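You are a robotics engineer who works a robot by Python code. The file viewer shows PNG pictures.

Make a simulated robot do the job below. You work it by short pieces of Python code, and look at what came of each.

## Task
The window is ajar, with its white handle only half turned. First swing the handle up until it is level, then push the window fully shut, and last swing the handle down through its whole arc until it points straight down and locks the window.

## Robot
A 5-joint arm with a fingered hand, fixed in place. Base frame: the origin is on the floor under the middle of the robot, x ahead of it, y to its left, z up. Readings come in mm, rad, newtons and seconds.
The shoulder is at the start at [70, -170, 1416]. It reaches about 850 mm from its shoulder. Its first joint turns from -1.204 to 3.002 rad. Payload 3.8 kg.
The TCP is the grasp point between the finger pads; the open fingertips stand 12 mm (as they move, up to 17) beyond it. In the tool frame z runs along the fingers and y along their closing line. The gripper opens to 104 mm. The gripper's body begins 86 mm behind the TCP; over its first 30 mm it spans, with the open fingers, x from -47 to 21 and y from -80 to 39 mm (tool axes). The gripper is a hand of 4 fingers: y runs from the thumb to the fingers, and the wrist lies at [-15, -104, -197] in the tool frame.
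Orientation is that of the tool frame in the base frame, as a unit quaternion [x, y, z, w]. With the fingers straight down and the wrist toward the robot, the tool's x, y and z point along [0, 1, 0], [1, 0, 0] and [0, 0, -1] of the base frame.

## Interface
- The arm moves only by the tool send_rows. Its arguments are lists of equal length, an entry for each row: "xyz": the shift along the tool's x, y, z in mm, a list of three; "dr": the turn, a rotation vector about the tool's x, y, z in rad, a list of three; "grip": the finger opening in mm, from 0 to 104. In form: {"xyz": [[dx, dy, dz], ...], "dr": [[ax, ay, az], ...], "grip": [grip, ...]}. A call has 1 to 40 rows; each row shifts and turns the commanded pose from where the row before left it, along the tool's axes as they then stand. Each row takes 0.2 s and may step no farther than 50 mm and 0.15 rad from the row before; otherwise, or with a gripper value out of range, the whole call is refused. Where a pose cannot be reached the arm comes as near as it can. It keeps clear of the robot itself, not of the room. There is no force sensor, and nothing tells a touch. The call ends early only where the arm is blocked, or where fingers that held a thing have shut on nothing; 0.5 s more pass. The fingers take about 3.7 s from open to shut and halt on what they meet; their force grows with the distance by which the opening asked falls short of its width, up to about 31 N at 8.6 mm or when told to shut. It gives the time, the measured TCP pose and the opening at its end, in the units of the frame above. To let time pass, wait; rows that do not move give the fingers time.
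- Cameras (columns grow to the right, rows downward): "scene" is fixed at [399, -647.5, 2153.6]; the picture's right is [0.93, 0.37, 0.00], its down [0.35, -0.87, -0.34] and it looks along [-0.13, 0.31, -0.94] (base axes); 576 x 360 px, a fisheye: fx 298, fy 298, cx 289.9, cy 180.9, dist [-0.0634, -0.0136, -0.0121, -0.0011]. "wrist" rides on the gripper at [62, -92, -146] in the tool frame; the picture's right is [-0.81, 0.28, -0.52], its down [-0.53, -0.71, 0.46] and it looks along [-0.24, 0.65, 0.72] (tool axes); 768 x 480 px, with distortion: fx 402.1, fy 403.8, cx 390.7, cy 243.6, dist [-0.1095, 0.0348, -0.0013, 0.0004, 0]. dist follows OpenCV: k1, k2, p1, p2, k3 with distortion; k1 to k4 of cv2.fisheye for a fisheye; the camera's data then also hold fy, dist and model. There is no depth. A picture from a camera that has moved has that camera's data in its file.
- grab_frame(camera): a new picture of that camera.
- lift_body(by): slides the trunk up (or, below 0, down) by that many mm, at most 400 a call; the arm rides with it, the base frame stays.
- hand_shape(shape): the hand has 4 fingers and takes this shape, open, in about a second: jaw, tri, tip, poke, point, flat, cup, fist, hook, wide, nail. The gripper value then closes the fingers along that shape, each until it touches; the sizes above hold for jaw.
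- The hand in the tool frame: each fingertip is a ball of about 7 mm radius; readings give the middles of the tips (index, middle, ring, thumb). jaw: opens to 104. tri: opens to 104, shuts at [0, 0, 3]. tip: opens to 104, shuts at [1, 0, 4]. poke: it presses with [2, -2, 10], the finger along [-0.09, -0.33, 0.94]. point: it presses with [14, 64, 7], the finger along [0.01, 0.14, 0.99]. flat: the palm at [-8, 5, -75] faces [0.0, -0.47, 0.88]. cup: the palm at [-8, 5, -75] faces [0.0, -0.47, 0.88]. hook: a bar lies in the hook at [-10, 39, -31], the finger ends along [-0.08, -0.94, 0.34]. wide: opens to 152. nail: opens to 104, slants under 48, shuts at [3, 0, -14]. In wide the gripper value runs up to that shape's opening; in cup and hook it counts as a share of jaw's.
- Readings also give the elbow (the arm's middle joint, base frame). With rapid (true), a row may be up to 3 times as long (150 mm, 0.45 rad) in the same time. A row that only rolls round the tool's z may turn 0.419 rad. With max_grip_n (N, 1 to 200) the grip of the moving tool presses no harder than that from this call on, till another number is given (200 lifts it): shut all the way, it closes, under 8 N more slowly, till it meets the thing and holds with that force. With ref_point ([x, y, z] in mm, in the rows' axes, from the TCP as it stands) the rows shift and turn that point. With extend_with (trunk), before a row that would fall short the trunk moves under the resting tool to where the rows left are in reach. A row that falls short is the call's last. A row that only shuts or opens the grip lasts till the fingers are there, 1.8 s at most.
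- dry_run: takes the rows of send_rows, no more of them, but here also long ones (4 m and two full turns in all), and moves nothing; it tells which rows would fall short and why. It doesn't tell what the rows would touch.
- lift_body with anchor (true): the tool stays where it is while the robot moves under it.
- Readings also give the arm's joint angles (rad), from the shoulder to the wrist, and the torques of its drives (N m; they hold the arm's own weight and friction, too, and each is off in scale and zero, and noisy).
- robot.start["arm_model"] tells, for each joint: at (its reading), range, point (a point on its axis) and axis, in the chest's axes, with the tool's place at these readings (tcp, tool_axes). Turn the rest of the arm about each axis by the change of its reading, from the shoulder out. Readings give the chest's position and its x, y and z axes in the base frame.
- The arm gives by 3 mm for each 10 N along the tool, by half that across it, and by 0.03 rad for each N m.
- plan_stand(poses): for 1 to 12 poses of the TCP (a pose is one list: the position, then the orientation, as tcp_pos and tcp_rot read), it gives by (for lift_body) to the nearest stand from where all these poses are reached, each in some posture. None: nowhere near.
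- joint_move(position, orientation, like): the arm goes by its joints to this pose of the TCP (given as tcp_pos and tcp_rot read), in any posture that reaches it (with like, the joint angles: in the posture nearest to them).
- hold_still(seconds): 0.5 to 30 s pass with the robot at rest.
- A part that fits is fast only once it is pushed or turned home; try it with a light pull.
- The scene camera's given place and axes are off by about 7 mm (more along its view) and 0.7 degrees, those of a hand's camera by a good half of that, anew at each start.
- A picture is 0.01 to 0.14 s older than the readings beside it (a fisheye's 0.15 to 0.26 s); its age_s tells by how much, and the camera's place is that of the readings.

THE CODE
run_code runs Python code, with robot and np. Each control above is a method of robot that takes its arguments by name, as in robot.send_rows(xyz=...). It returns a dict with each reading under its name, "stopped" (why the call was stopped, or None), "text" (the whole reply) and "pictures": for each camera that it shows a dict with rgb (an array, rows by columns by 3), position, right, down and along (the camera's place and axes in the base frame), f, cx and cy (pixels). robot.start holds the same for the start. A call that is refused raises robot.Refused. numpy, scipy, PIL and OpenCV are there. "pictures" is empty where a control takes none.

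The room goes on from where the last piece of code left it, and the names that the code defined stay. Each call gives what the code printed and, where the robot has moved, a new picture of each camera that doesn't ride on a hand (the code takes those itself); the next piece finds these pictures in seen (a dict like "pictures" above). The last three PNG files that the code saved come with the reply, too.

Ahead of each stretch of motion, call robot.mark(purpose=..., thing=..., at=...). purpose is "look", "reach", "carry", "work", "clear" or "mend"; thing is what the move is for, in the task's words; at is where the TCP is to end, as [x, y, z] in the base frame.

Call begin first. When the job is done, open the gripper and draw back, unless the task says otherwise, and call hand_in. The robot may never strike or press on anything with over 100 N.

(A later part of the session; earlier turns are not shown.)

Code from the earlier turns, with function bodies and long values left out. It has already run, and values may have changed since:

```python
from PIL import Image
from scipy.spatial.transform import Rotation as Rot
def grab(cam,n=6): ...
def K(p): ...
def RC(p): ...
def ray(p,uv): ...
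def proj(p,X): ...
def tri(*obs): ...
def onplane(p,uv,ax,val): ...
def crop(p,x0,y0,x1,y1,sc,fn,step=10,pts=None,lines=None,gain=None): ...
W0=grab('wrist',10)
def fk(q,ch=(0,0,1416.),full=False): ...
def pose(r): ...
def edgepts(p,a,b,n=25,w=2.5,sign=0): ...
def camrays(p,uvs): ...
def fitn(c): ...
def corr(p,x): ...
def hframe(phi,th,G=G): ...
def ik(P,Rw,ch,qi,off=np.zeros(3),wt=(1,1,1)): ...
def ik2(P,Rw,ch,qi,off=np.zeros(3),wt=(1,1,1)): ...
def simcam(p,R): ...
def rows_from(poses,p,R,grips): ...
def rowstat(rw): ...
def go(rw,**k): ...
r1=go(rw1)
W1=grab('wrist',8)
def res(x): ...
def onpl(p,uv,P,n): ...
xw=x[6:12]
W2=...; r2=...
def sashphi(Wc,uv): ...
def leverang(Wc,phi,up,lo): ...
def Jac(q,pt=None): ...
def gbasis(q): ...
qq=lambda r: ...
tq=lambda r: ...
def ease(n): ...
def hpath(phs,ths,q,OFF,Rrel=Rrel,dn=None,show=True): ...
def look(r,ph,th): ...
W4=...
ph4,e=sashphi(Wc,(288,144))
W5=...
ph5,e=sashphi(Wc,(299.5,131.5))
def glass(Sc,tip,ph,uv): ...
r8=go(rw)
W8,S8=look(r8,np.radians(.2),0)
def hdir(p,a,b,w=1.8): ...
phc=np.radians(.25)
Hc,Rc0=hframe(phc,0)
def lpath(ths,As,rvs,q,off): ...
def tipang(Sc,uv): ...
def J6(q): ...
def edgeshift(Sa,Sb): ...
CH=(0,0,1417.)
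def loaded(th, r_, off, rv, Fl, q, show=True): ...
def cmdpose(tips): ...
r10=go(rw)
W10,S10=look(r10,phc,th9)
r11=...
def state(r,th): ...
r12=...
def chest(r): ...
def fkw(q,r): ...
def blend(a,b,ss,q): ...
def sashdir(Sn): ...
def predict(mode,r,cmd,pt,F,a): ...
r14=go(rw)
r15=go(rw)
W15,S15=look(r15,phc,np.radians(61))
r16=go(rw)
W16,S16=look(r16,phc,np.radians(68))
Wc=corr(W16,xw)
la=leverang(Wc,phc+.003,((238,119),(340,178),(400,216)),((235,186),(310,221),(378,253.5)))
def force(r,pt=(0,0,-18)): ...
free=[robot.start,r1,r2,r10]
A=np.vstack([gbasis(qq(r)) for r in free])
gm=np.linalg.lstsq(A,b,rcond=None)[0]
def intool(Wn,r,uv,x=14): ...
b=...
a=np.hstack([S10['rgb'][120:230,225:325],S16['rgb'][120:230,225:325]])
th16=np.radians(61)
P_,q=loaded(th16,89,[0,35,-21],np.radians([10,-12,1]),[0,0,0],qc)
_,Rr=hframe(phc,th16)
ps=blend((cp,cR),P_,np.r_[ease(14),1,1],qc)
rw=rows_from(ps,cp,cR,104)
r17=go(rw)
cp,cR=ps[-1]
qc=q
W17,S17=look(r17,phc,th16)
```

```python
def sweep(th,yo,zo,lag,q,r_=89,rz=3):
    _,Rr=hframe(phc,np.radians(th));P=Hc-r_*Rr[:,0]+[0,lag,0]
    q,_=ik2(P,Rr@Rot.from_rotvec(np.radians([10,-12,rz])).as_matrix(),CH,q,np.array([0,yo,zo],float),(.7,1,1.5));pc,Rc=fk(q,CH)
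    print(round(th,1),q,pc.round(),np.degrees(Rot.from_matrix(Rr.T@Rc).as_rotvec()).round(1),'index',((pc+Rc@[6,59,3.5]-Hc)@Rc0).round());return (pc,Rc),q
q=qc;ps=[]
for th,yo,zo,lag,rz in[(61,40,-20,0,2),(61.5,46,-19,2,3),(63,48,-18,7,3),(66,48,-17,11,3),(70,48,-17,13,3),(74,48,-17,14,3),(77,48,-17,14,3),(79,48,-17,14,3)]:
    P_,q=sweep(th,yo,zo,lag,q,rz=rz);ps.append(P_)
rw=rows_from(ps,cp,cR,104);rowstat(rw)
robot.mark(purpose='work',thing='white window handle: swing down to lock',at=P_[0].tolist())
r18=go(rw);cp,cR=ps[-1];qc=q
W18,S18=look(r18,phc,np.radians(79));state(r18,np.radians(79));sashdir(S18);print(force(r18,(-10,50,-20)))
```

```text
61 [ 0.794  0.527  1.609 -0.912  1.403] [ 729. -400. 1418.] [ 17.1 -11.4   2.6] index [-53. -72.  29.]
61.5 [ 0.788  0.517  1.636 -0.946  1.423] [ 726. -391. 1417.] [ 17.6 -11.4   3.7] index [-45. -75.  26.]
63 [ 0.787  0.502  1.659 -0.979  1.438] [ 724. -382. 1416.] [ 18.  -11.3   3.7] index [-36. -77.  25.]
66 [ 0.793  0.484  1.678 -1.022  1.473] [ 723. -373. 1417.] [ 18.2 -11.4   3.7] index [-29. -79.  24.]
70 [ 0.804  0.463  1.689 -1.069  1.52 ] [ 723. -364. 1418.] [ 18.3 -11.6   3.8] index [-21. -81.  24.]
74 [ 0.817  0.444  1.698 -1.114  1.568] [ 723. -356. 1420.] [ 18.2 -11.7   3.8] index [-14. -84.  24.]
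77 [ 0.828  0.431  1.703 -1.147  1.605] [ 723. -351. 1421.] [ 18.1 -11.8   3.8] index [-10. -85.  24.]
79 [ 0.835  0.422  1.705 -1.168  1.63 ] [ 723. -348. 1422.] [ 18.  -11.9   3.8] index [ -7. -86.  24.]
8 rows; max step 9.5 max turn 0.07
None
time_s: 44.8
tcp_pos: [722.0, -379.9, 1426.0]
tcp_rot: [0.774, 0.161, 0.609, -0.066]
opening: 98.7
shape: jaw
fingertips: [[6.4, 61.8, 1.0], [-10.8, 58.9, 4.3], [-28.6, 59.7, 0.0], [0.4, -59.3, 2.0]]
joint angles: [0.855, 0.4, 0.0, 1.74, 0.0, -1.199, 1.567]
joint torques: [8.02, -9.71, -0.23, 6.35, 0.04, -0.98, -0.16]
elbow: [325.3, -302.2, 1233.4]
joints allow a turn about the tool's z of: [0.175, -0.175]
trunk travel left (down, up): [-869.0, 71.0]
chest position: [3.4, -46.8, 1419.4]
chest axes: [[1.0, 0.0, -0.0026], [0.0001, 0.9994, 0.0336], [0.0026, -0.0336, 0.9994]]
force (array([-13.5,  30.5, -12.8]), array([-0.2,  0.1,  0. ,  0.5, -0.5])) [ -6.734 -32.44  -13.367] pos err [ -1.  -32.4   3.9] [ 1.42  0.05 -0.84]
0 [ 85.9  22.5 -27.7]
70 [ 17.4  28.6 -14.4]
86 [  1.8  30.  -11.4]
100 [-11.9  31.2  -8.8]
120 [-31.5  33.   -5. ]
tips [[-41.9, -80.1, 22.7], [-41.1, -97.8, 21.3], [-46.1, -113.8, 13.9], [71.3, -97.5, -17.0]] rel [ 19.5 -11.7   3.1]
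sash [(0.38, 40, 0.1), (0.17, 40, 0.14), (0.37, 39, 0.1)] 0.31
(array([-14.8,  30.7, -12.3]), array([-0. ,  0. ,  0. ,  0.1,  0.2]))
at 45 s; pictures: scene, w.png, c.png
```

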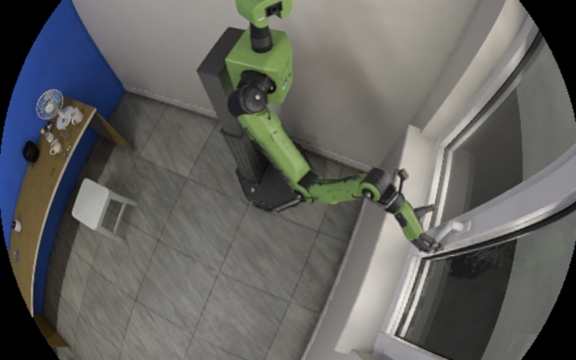

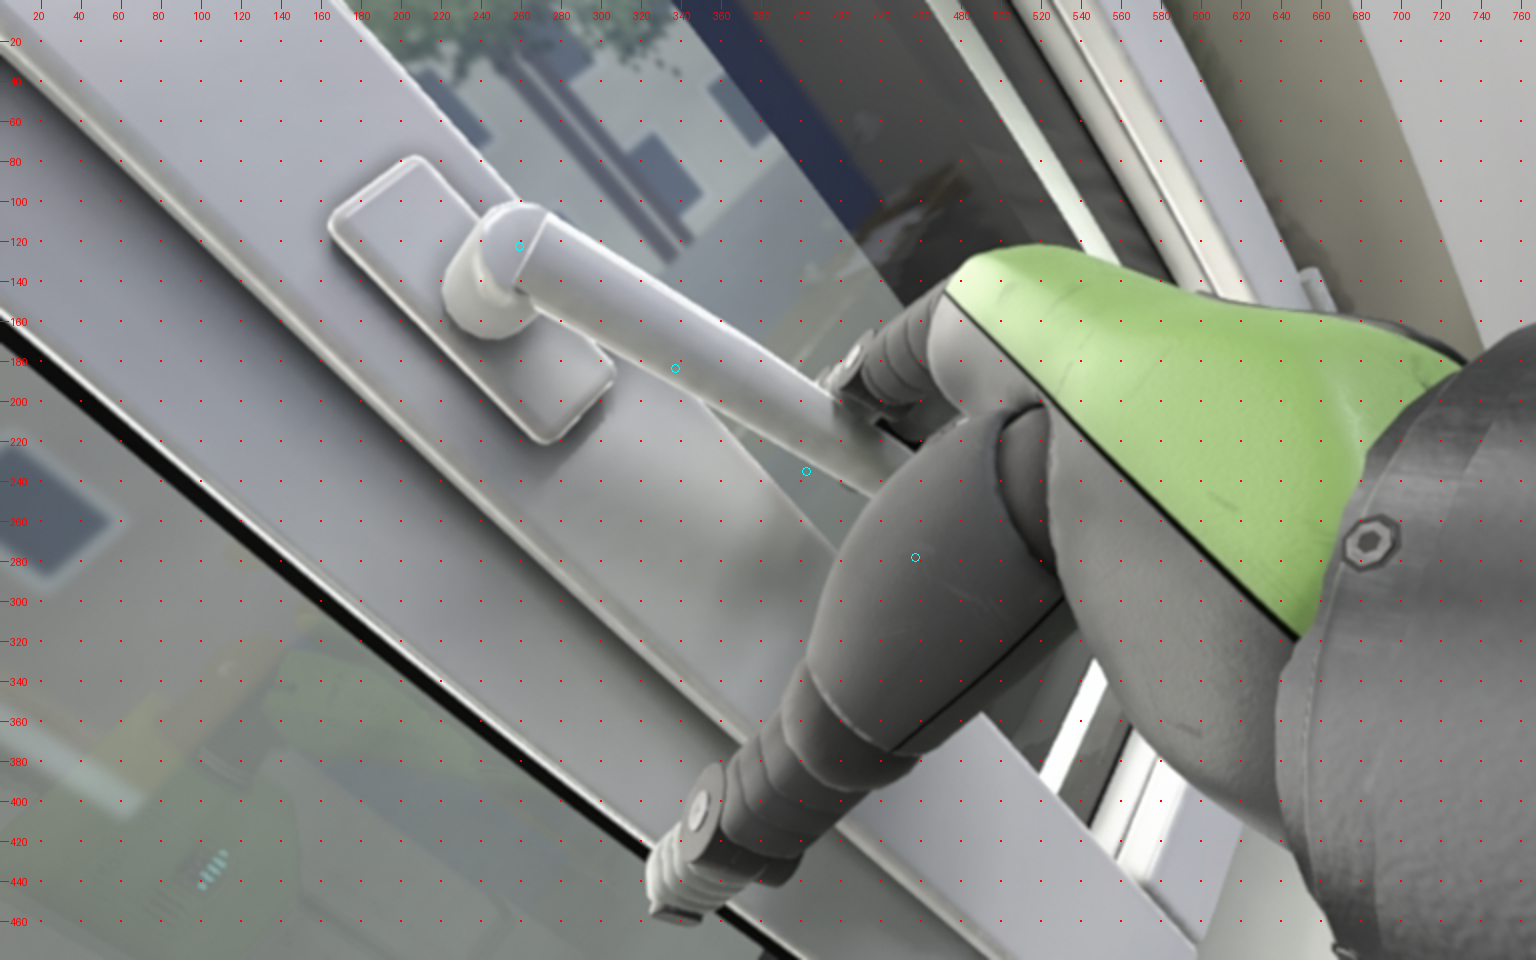

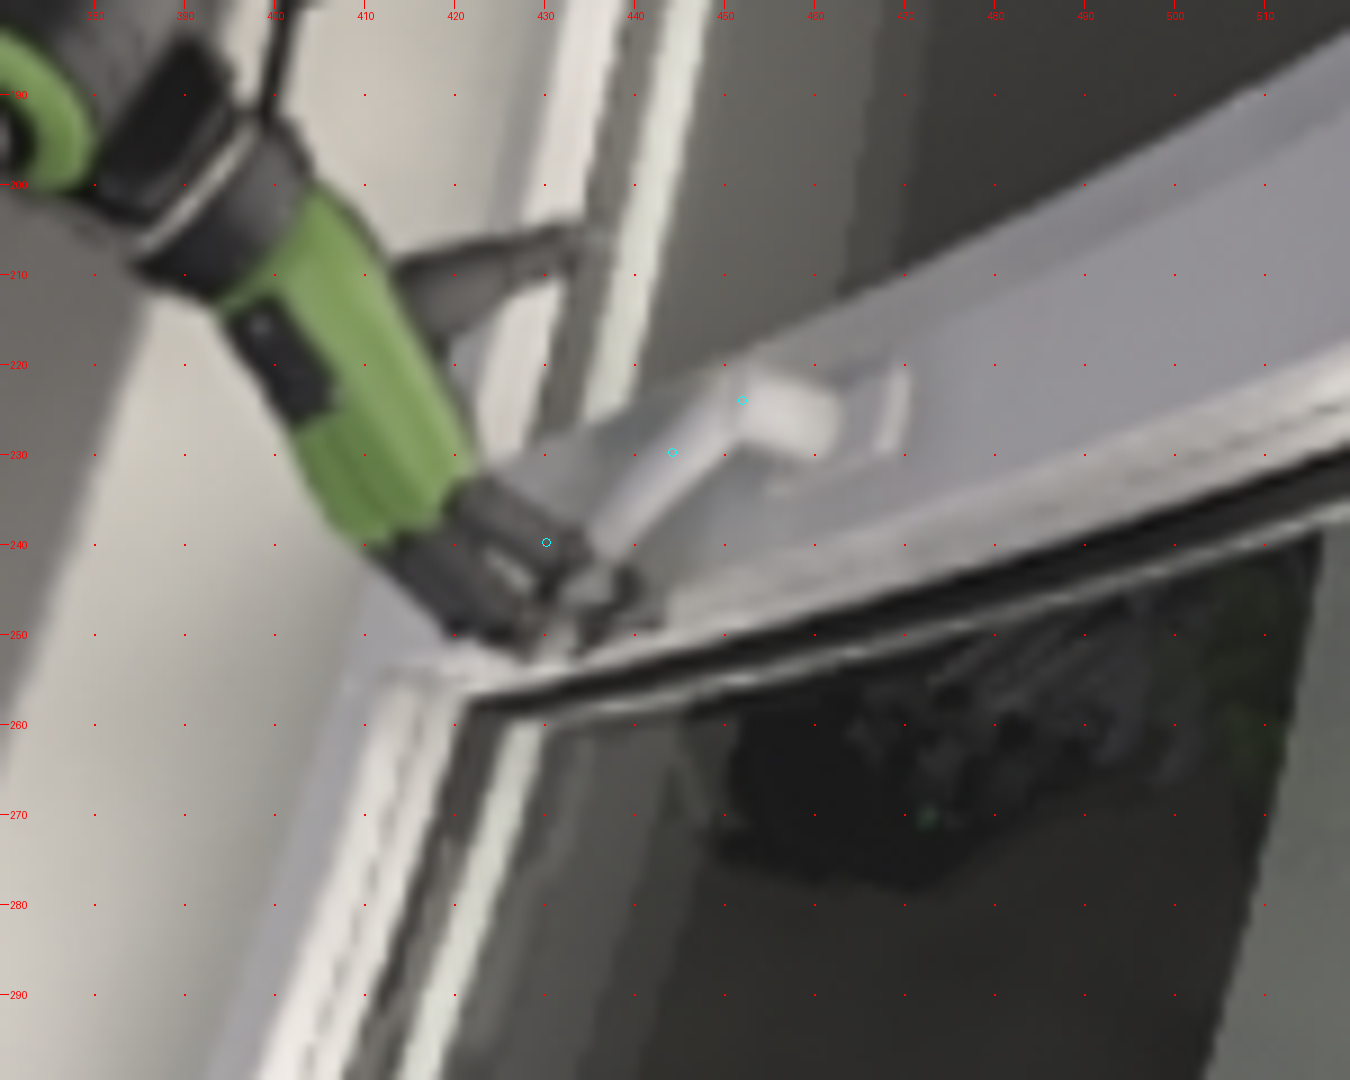

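```python
Wc=corr(W18,xw);la=leverang(Wc,phc+.003,((277,106),(340,145),(400,187)),((270,156),(340,194),(432,246)));print(la);state(r18,np.radians(la[0]))
q=qc;ps=[]
for s,s2 in zip([.25,.55,.8,.95,1,1],ease(6)):
    _,Rr=hframe(phc,np.radians(79+3*s2))
    q,_=ik2(cp+[15*s,6*s2,-2*s2],Rr@Rot.from_rotvec(np.radians([10,-12,3])).as_matrix(),CH,q,np.zeros(3),(.7,1,1.5));ps.append(fk(q,CH))
rw=rows_from(ps,cp,cR,104);rowstat(rw)
robot.mark(purpose='work',thing='white window handle: swing down to lock',at=ps[-1][0].tolist())
r19=go(rw);cp,cR=ps[-1];qc=q
W19,S19=look(r19,phc,np.radians(80));state(r19,np.radians(80));sashdir(S19);print(force(r19,(-10,50,-16)))
```

```text
(np.float64(70.91), [[71.8, 10.1], [70.0, -10.6]])
0 [ 85.9  22.5 -27.7]
70 [ 18.3  37.8 -17.9]
86 [  2.8  41.3 -15.6]
100 [-10.7  44.4 -13.7]
120 [-30.   48.8 -10.9]
tips [[-41.9, -80.1, 22.7], [-41.1, -97.8, 21.3], [-46.1, -113.8, 13.9], [71.3, -97.5, -17.0]] rel [ 20.3 -10.3  11.1]
6 rows; max step 4.6 max turn 0.012
stopped in row 6: the arm was blocked; the commanded pose is now the measured one
time_s: 47.0
tcp_pos: [726.1, -379.0, 1428.5]
tcp_rot: [0.772, 0.139, 0.615, -0.08]
opening: 98.7
shape: jaw
fingertips: [[3.9, 60.1, 2.4], [-10.8, 58.9, 4.3], [-26.9, 59.2, 0.5], [0.4, -59.3, 2.0]]
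joint angles: [0.88, 0.396, 0.0, 1.693, 0.0, -1.194, 1.614]
joint torques: [12.58, -9.47, -0.05, 5.45, 0.03, 1.08, -0.28]
elbow: [330.3, -301.0, 1239.0]
joints allow a turn about the tool's z of: [0.175, -0.175]
trunk travel left (down, up): [-868.0, 72.0]
chest position: [-0.8, -40.1, 1417.7]
chest axes: [[1.0, -0.0004, 0.0008], [0.0004, 0.9996, 0.0285], [-0.0008, -0.0285, 0.9996]]
stopped in row 6: the arm was blocked; the commanded pose is now the measured one
force (array([ 2.9, 26.2, -5.1]), array([-0. ,  0. ,  0. ,  0.1, -0.1])) [ -0.475 -26.675   3.014] pos err [-11.9 -37.4   8.4] [-0.09  0.27 -0.81]
0 [ 84.   17.8 -29.3]
70 [ 15.6  26.1 -17. ]
86 [  0.   28.  -14.1]
100 [-13.7  29.6 -11.7]
120 [-33.2  32.   -8.1]
tips [[-40.2, -83.2, 26.1], [-40.2, -98.0, 24.5], [-43.4, -112.7, 17.7], [72.7, -92.2, -11.9]] rel [ 18.7 -11.2   5.1]
sash [(0.11, 40, 0.1), (-0.06, 40, 0.12), (0.21, 39, 0.11)] 0.09
(array([ 2. , 25.2, -5. ]), array([-0. ,  0. ,  0. ,  0. ,  0.2]))
at 47 s; pictures: scene, w.png, c.png
```

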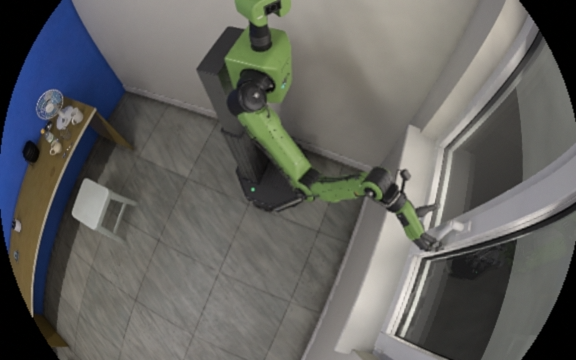

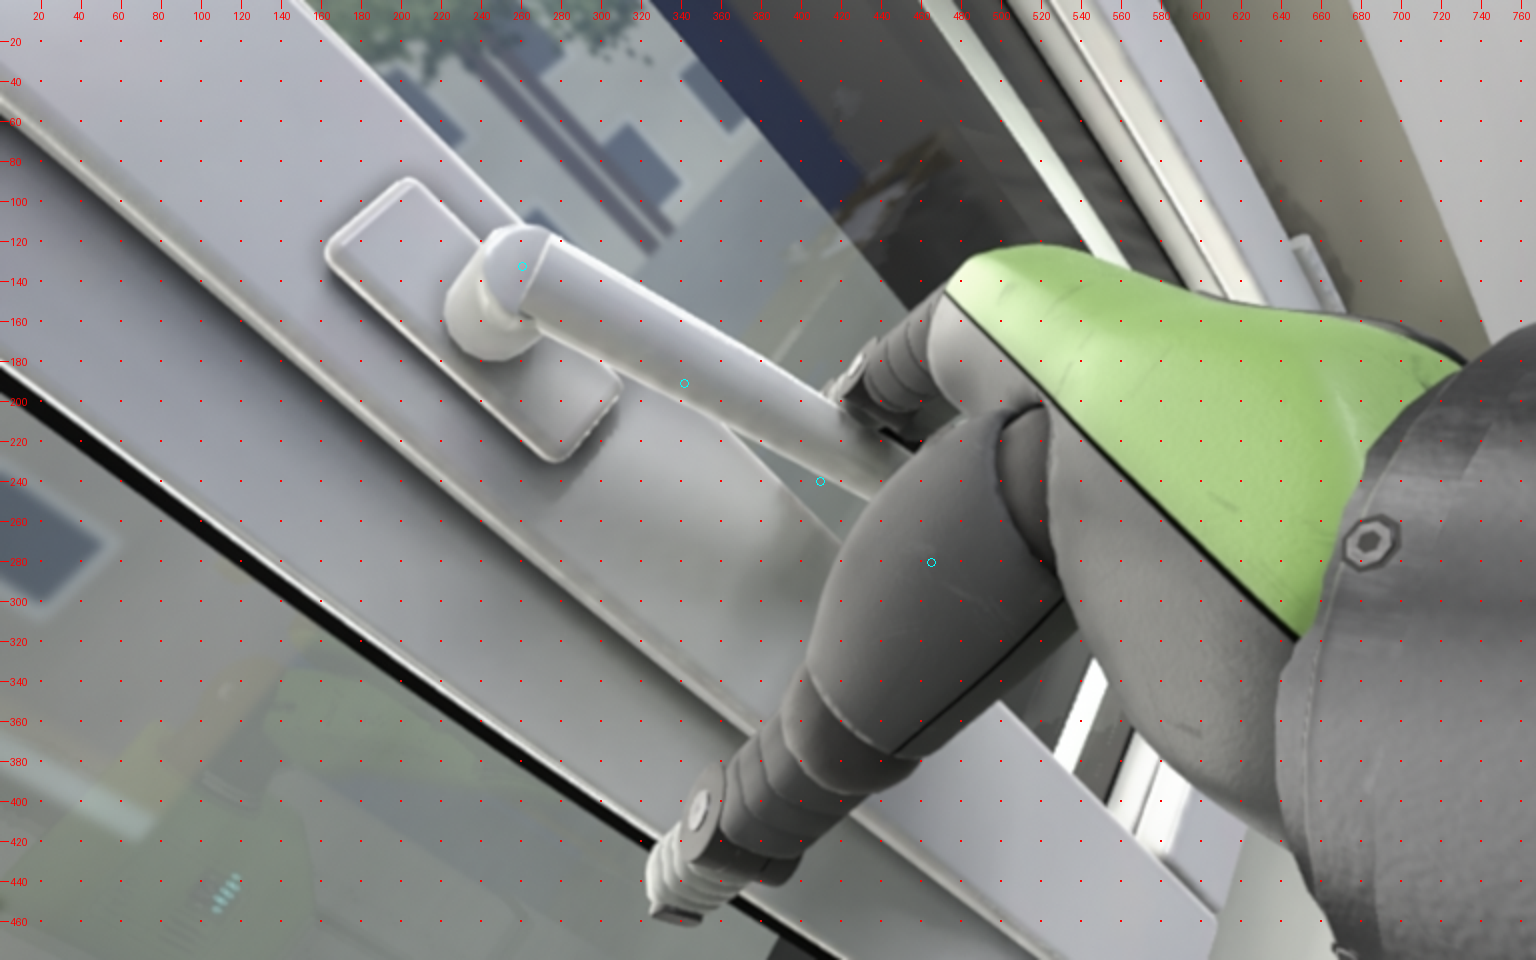

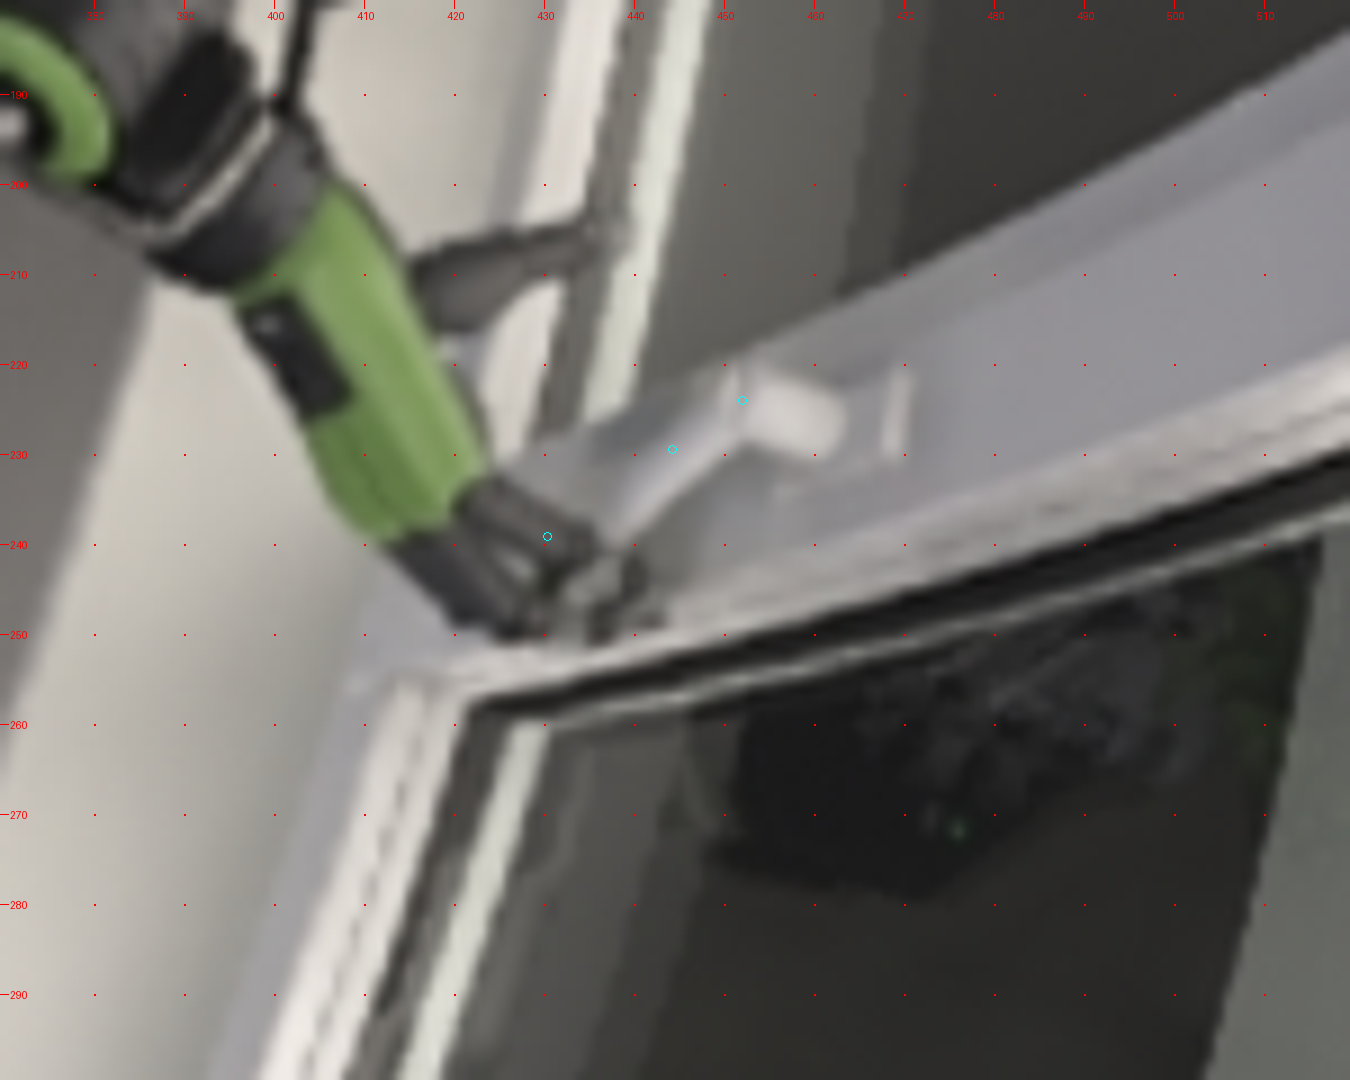

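```python
Wc=corr(W19,xw);la=leverang(Wc,phc,((279,116),(340,153),(400,191)),((272,166),(340,201),(432,249)));print(la);th19=la[0]
for Wn,ph,th,uv in[(W4,ph4,10.4,(464.5,374)),(W5,ph5,2.8,(459.5,376.5))]:
    Hh,Rr=hframe(ph,np.radians(th));print('end',((onpl(corr(Wn,xw),uv,Hh,Rr[:,2])-Hh)@Rr).round(1))
cp,cR=cmdpose(r19['fingertips']);print(cp)
P1,q=sweep(th19,35,-17,0,qq(r19),r_=93,rz=9)
P2,q=sweep(th19,36,-19,0,q,r_=116,rz=1)
ps=blend((cp,cR),P1,[.35,.7,1],q)+blend(P1,P2,ease(5),q)
_,Rr=hframe(phc,np.radians(th19));print(((np.array(r17['fingertips'])@P2[1].T+P2[0]-Hc)@Rr).round())
rw=rows_from(ps,cp,cR,104);rowstat(rw)
robot.mark(purpose='mend',thing='white window handle: move the fingers to its end',at=P2[0].tolist())
r20=go(rw);cp,cR=ps[-1];qc=q
W20,S20=look(r20,phc,np.radians(th19));state(r20,np.radians(th19));sashdir(S20)
```

```text
(np.float64(72.68), [[73.6, 10.4], [71.8, -10.0]])
end [-123.9    0.4   -0. ]
end [-123.3   -1.1    0. ]
would fall short: row 1 (row 1: the arm can't take that pose from this posture; short by 491.0 mm and 0.017 rad; no clear posture reaches the last pose from here; with extend_with the robot looks for a place from which the rows are in reach)
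fingertips at the last pose, as now bent (base frame): [[293.0, -546.0, 1549.0], [292.0, -546.0, 1534.0], [285.0, -550.0, 1520.0], [256.0, -433.0, 1539.0]]
[1.    1.    0.999]
[ 735.955 -346.18  1425.408]
72.7 [ 0.85   0.476  1.627 -1.114  1.645] [ 729. -385. 1421.] [ 15.8 -11.6   9.6] index [-45. -86.  27.]
72.7 [ 0.764  0.506  1.619 -0.967  1.572] [ 729. -392. 1394.] [ 16.6 -11.9   1.7] index [ -49. -106.   29.]
[[-116.   15.   29.]
 [-133.   15.   26.]
 [-147.   17.   18.]
 [-114.  -97.   -7.]]
8 rows; max step 13.9 max turn 0.036
None
time_s: 49.0
tcp_pos: [730.1, -392.0, 1396.5]
tcp_rot: [0.777, 0.187, 0.601, 0.005]
opening: 95.6
shape: jaw
fingertips: [[4.9, 51.9, 4.3], [-10.8, 58.9, 4.3], [-28.4, 59.9, 0.8], [0.6, -60.4, 1.9]]
joint angles: [0.773, 0.504, 0.0, 1.616, 0.0, -0.972, 1.562]
joint torques: [12.47, 3.47, -0.43, 3.22, -0.01, 0.36, -0.11]
elbow: [297.0, -334.3, 1223.1]
joints allow a turn about the tool's z of: [0.349, -0.175]
trunk travel left (down, up): [-868.0, 72.0]
chest position: [-0.6, -2.0, 1415.5]
chest axes: [[1.0, 0.0001, 0.0004], [-0.0001, 1.0, 0.0009], [-0.0004, -0.0009, 1.0]]
force (array([ 0.8,  3.2, -4.1]), array([-0. ,  0. ,  0. ,  0.1, -0. ])) [-2.962 -4.272  0.814] pos err [ 0.7 -0.3  3. ] [-0.05 -0.09 -0.16]
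0 [110.5  28.4 -42.1]
70 [ 42.   32.3 -28. ]
86 [ 26.4  33.2 -24.8]
100 [ 12.7  33.9 -22. ]
120 [ -6.9  35.  -18. ]
tips [[-43.2, -105.9, 28.0], [-54.4, -118.9, 26.7], [-61.3, -134.1, 20.0], [59.6, -135.3, -6.6]] rel [ 16.6 -12.    1.5]
sash [(0.12, 39, 0.1), (-0.08, 40, 0.12), (0.2, 39, 0.11)] 0.08
at 50 s; pictures: scene, w.png, c.png
```

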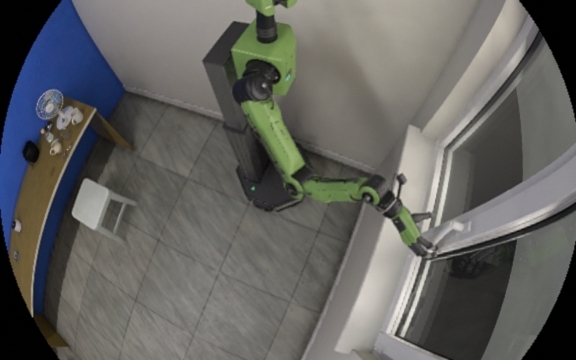

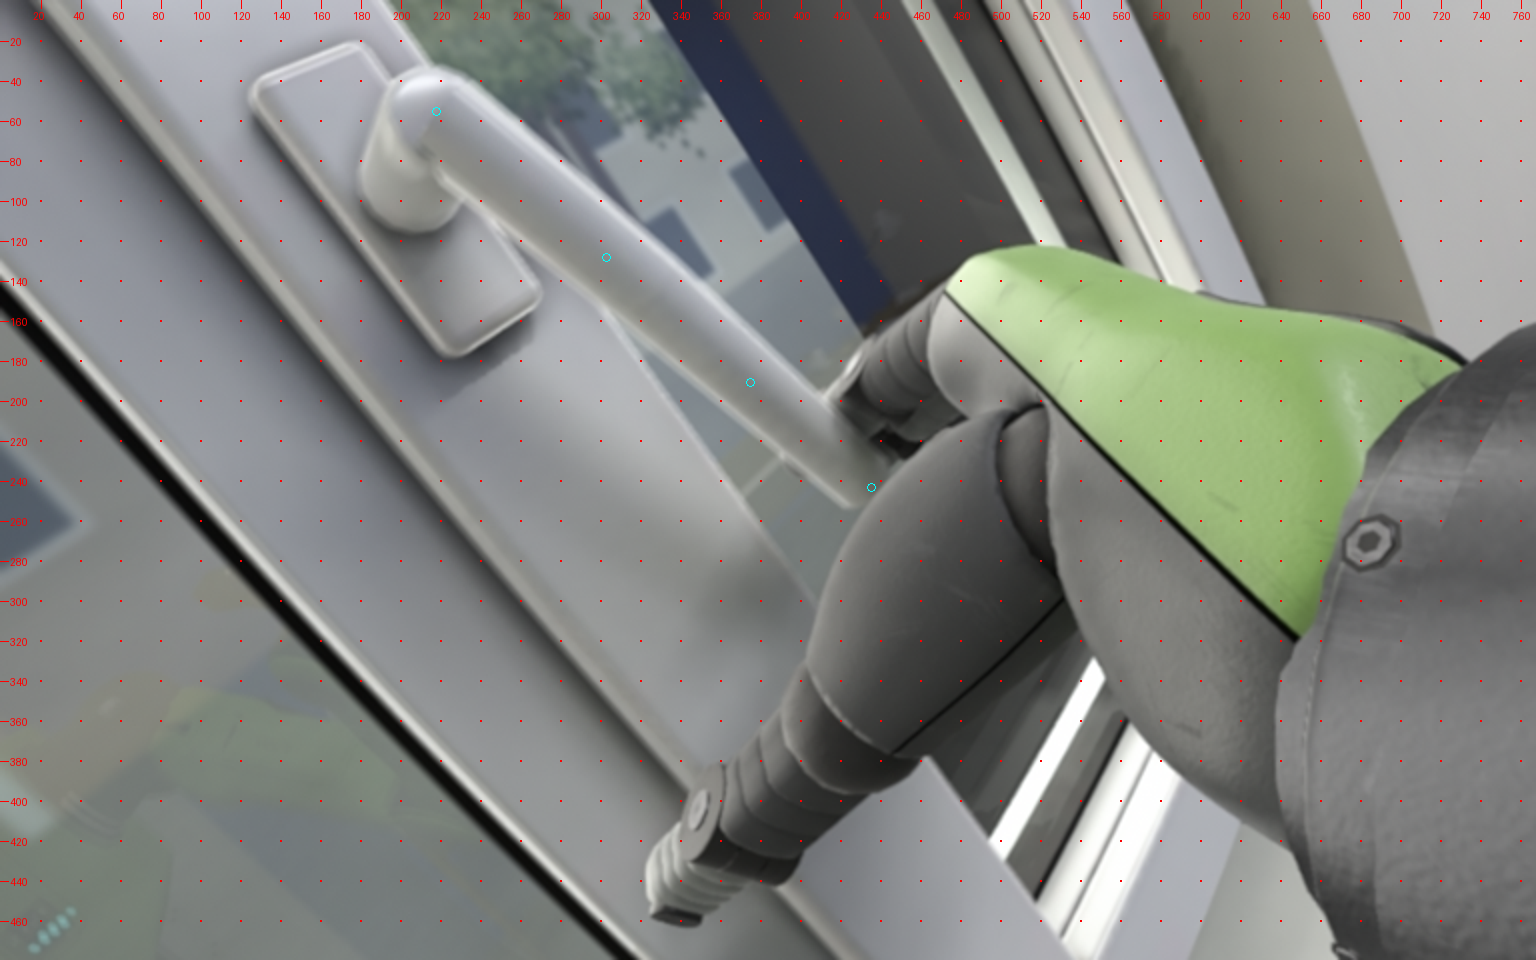

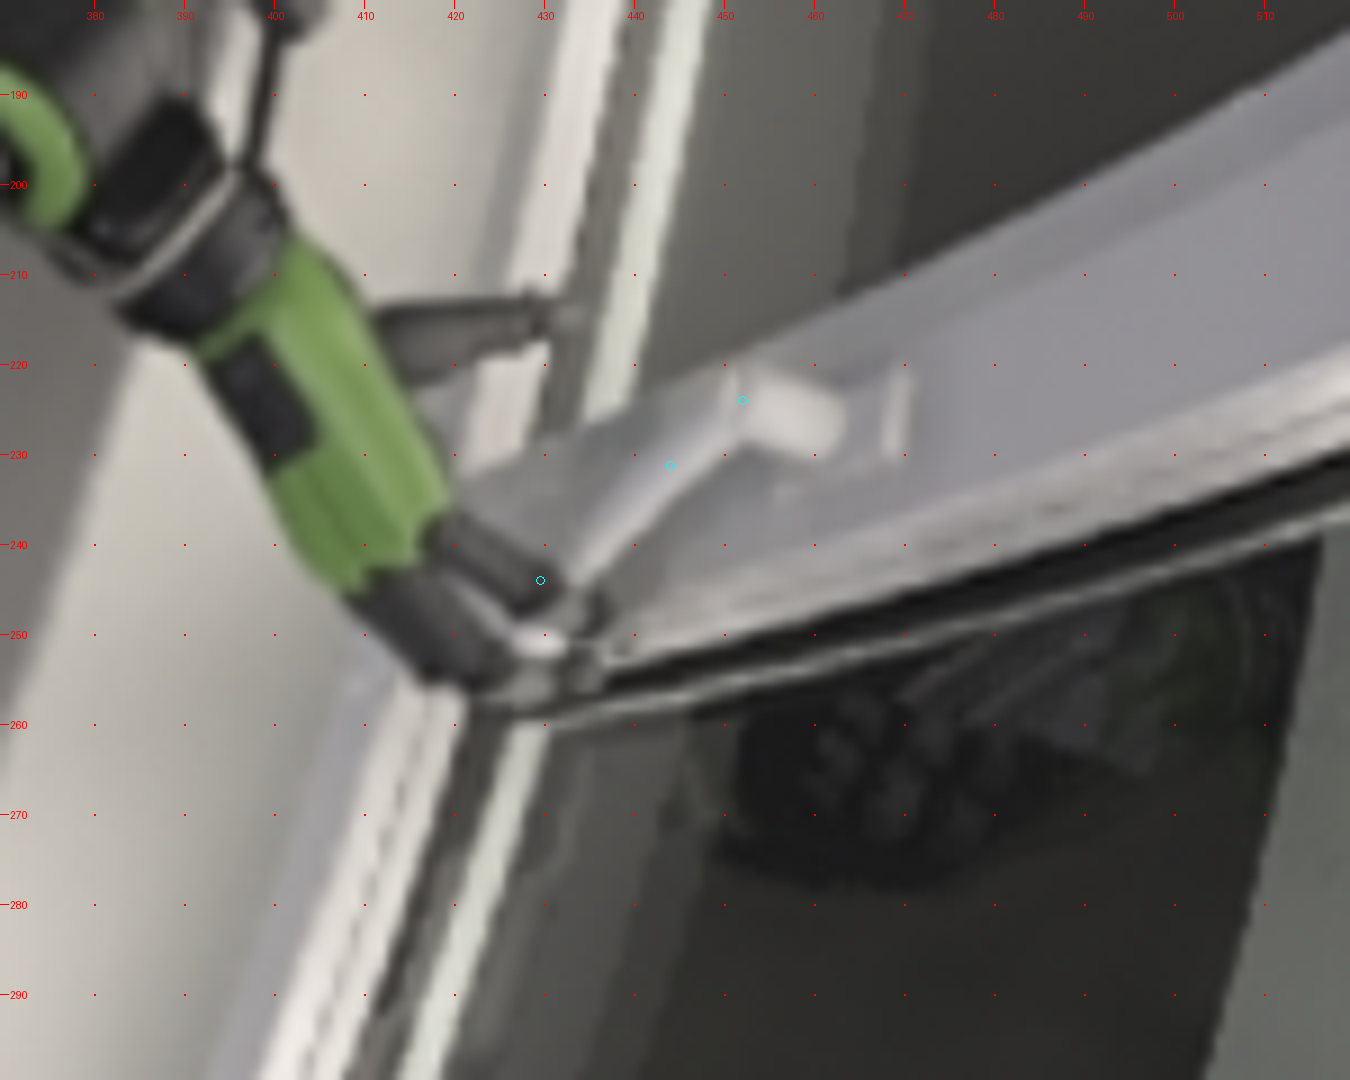

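```python
q=qc;ps=[]
for th,yo,zo,lag,r_ in[(72.7,39,-21,3,117),(72.7,41,-24,10,118),(73.5,41,-27,18,119.5),(77,41,-29,23,120.5),(83,41,-29,26,121),(88,41,-29,28,121),(90,41,-29,29,121)]:
    P_,q=sweep(th,yo,zo,lag,q,r_=r_,rz=1);ps.append(P_)
rw=rows_from(ps,cp,cR,104);rowstat(rw)
robot.mark(purpose='work',thing='white window handle: swing down to lock',at=P_[0].tolist())
r21=go(rw);cp,cR=ps[-1];qc=q
W21,S21=look(r21,phc,np.radians(90));state(r21,np.radians(90));sashdir(S21);print(force(r21,(5,50,-20)))
```

```text
72.7 [ 0.761  0.496  1.625 -0.971  1.567] [ 730. -386. 1391.] [ 17.1 -11.9   1.7] index [ -43. -108.   30.]
72.7 [ 0.76   0.478  1.631 -0.976  1.556] [ 732. -376. 1389.] [ 18.  -11.9   1.8] index [ -34. -111.   32.]
73.5 [ 0.763  0.457  1.635 -0.986  1.555] [ 734. -366. 1387.] [ 18.7 -11.9   1.9] index [ -23. -114.   35.]
77 [ 0.772  0.428  1.646 -1.025  1.591] [ 735. -352. 1387.] [ 19.2 -12.    1.9] index [ -11. -118.   37.]
83 [ 0.787  0.392  1.666 -1.094  1.662] [ 735. -336. 1389.] [ 19.3 -12.2   2. ] index [   5. -121.   37.]
88 [ 0.804  0.363  1.679 -1.149  1.722] [ 735. -323. 1392.] [ 19.3 -12.4   2. ] index [  18. -123.   37.]
90 [ 0.811  0.351  1.684 -1.171  1.746] [ 735. -317. 1394.] [ 19.3 -12.5   2. ] index [  23. -123.   37.]
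7 rows; max step 16.7 max turn 0.105
stopped in row 7: the arm was blocked; the commanded pose is now the measured one
time_s: 52.8
tcp_pos: [725.9, -350.6, 1401.3]
tcp_rot: [0.768, 0.111, 0.618, -0.127]
opening: 99.4
shape: jaw
fingertips: [[5.7, 66.9, -0.7], [-10.8, 58.9, 4.3], [-28.4, 59.9, 0.8], [0.6, -60.4, 1.9]]
joint angles: [0.822, 0.361, 0.0, 1.716, 0.0, -1.197, 1.719]
joint torques: [11.91, -9.76, -0.51, 4.75, 0.01, 0.95, -0.41]
elbow: [319.8, -288.9, 1219.7]
joints allow a turn about the tool's z of: [0.0, -0.524]
trunk travel left (down, up): [-868.0, 72.0]
chest position: [-1.3, -30.5, 1417.3]
chest axes: [[1.0, -0.0003, 0.0011], [0.0003, 0.9997, 0.0225], [-0.0011, -0.0225, 0.9997]]
stopped in row 7: the arm was blocked; the commanded pose is now the measured one
force (array([ 4.4, 26.4, -6. ]), array([-0. ,  0. ,  0. ,  0.1, -0.1])) [ -6.    -26.381   4.515] pos err [ -9.  -33.2   7.6] [-0.18  0.15 -0.73]
0 [112.4  33.5 -42.3]
70 [ 44.   37.6 -28. ]
86 [ 28.3  38.5 -24.8]
100 [ 14.6  39.3 -21.9]
120 [ -4.9  40.5 -17.8]
tips [[-19.2, -114.7, 26.6], [-10.2, -131.3, 25.1], [-12.5, -147.9, 18.5], [101.8, -112.8, -13.2]] rel [ 19.2 -12.2   1.3]
sash [(0.11, 40, 0.1), (-0.07, 40, 0.12), (0.2, 39, 0.11)] 0.08
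(array([ 3.9, 25.4, -5.8]), array([-0. ,  0. ,  0. ,  0.1, -0.1]))
at 53 s; pictures: scene, w.png, c.png
```

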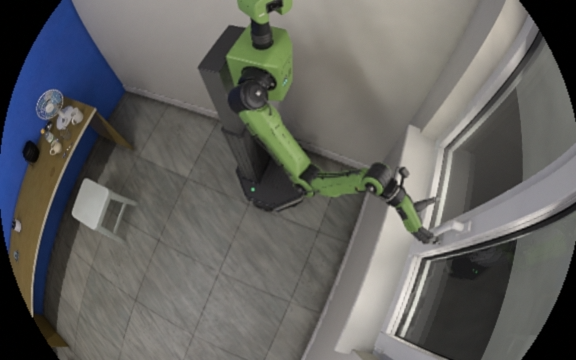

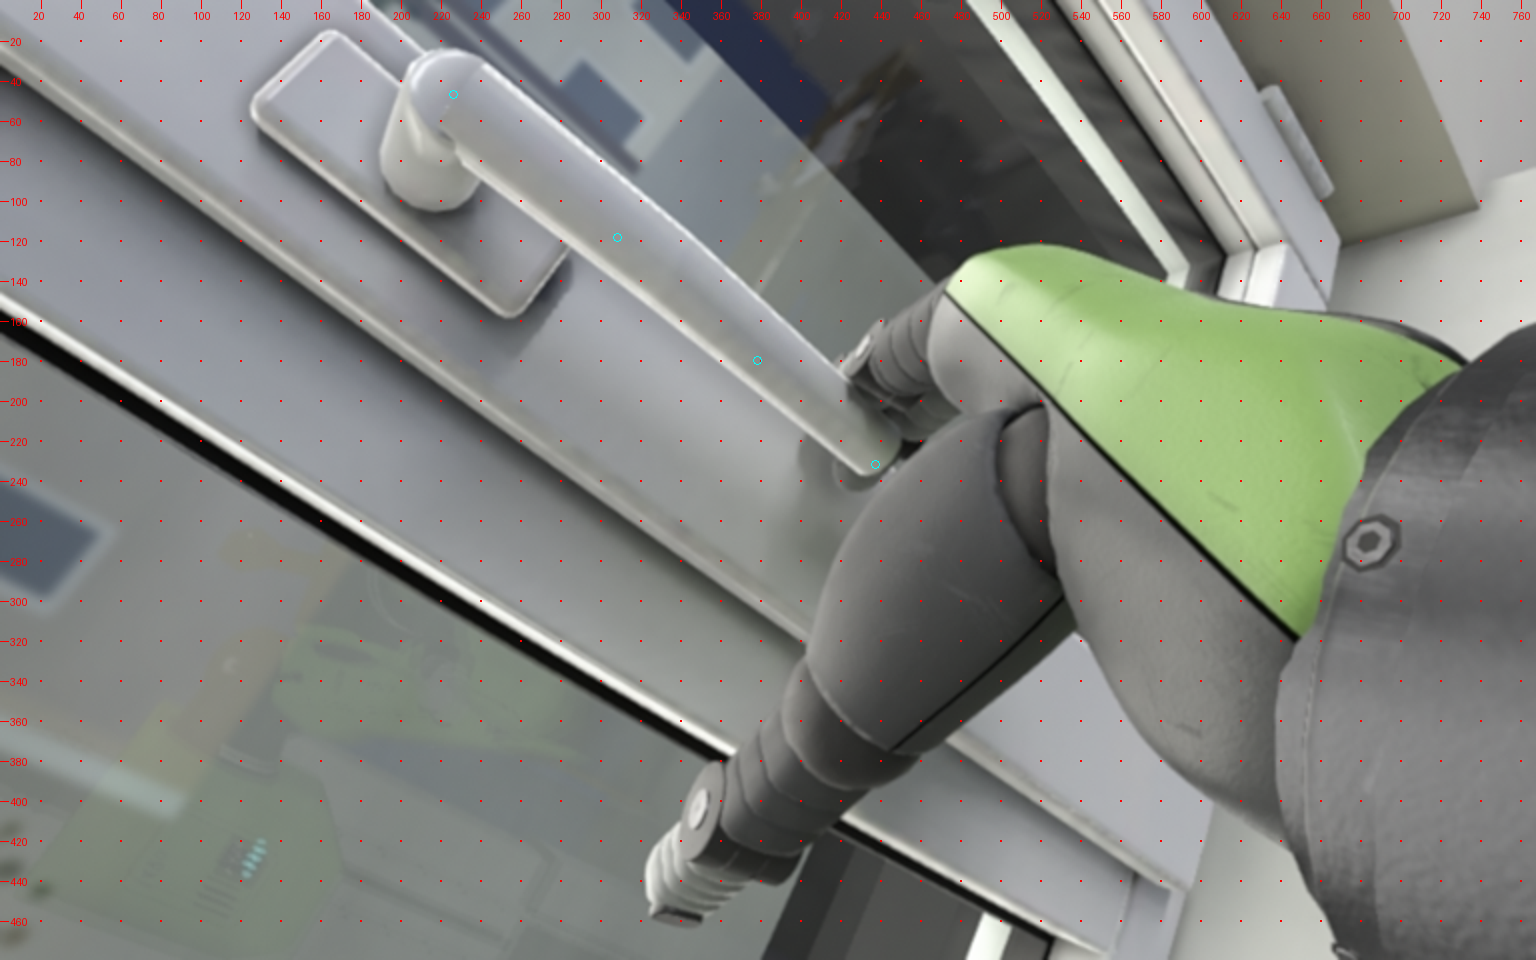

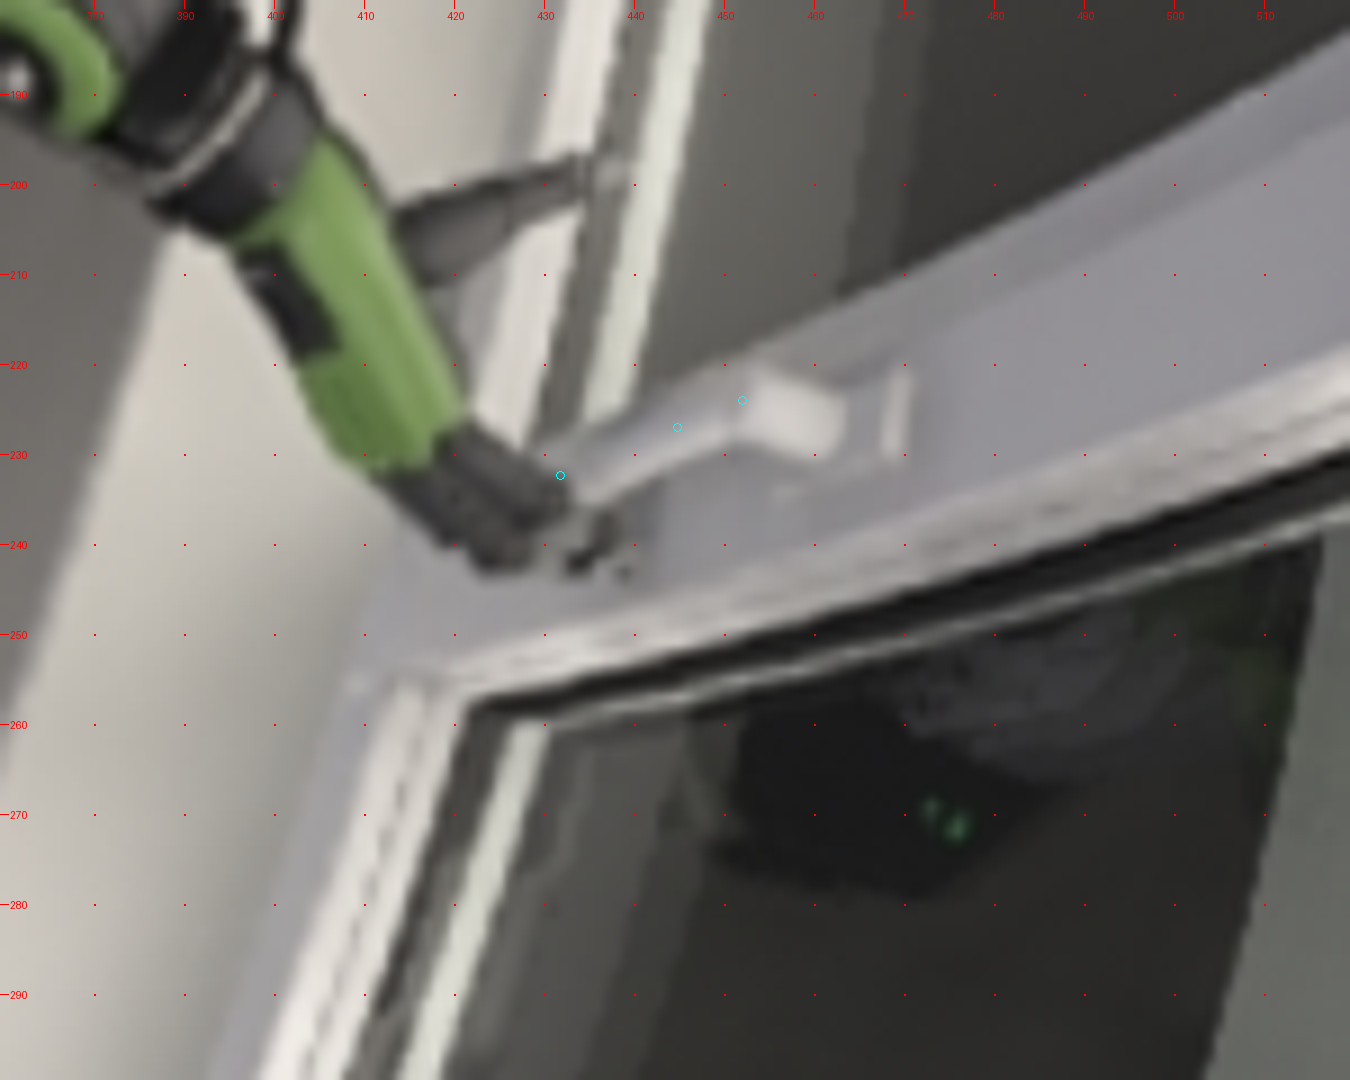

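```python
Wc=corr(W21,xw);_,Rr=hframe(phc,np.pi/2)
crop(Wc,180,10,480,260,5,'w.png',10,lines=[(Hc,Hc-123*Rr[:,0])])
def measure(Wc,up,lo,vert):
    eu=edgepts(Wc,*up,n=30,w=2.5);el=edgepts(Wc,*lo,n=30,w=2.5)
    U=(np.array([onpl(Wc,uv,Hc,Rr[:,2]) for uv in eu])-Hc)@Rr;Lw=(np.array([onpl(Wc,uv,Hc,Rr[:,2]) for uv in el])-Hc)@Rr
    rs=np.array([20,40,60,80,100]);u=np.interp(rs,-U[:,0],U[:,1]);l=np.interp(rs,-Lw[:,0],Lw[:,1]);print(len(eu),len(el),'mid',((u+l)/2).round(1),'width',(u-l).round(1),'short of down by',np.degrees(np.polyfit(rs,(u+l)/2,1)[0]).round(2))
    for a,b in vert:
        e=edgepts(Wc,a,b,n=30);E=(np.array([onpl(Wc,uv,Hc+55*Rr[:,2],Rr[:,2]) for uv in e])-Hc)@Rr;print('upright',len(e),np.degrees(np.polyfit(-E[:,0],E[:,1],1)[0]).round(2))
measure(Wc,((252,37),(415,181)),((234,80),(424,232)),[((10,156),(355,375))])
```

```text
30 24 mid [1.1 2.  2.8 3.2 3.6] width [20.3 20.6 20.2 19.3 18.6] short of down by 1.78
upright 25 -0.05
at 53 s; pictures: w.png
```

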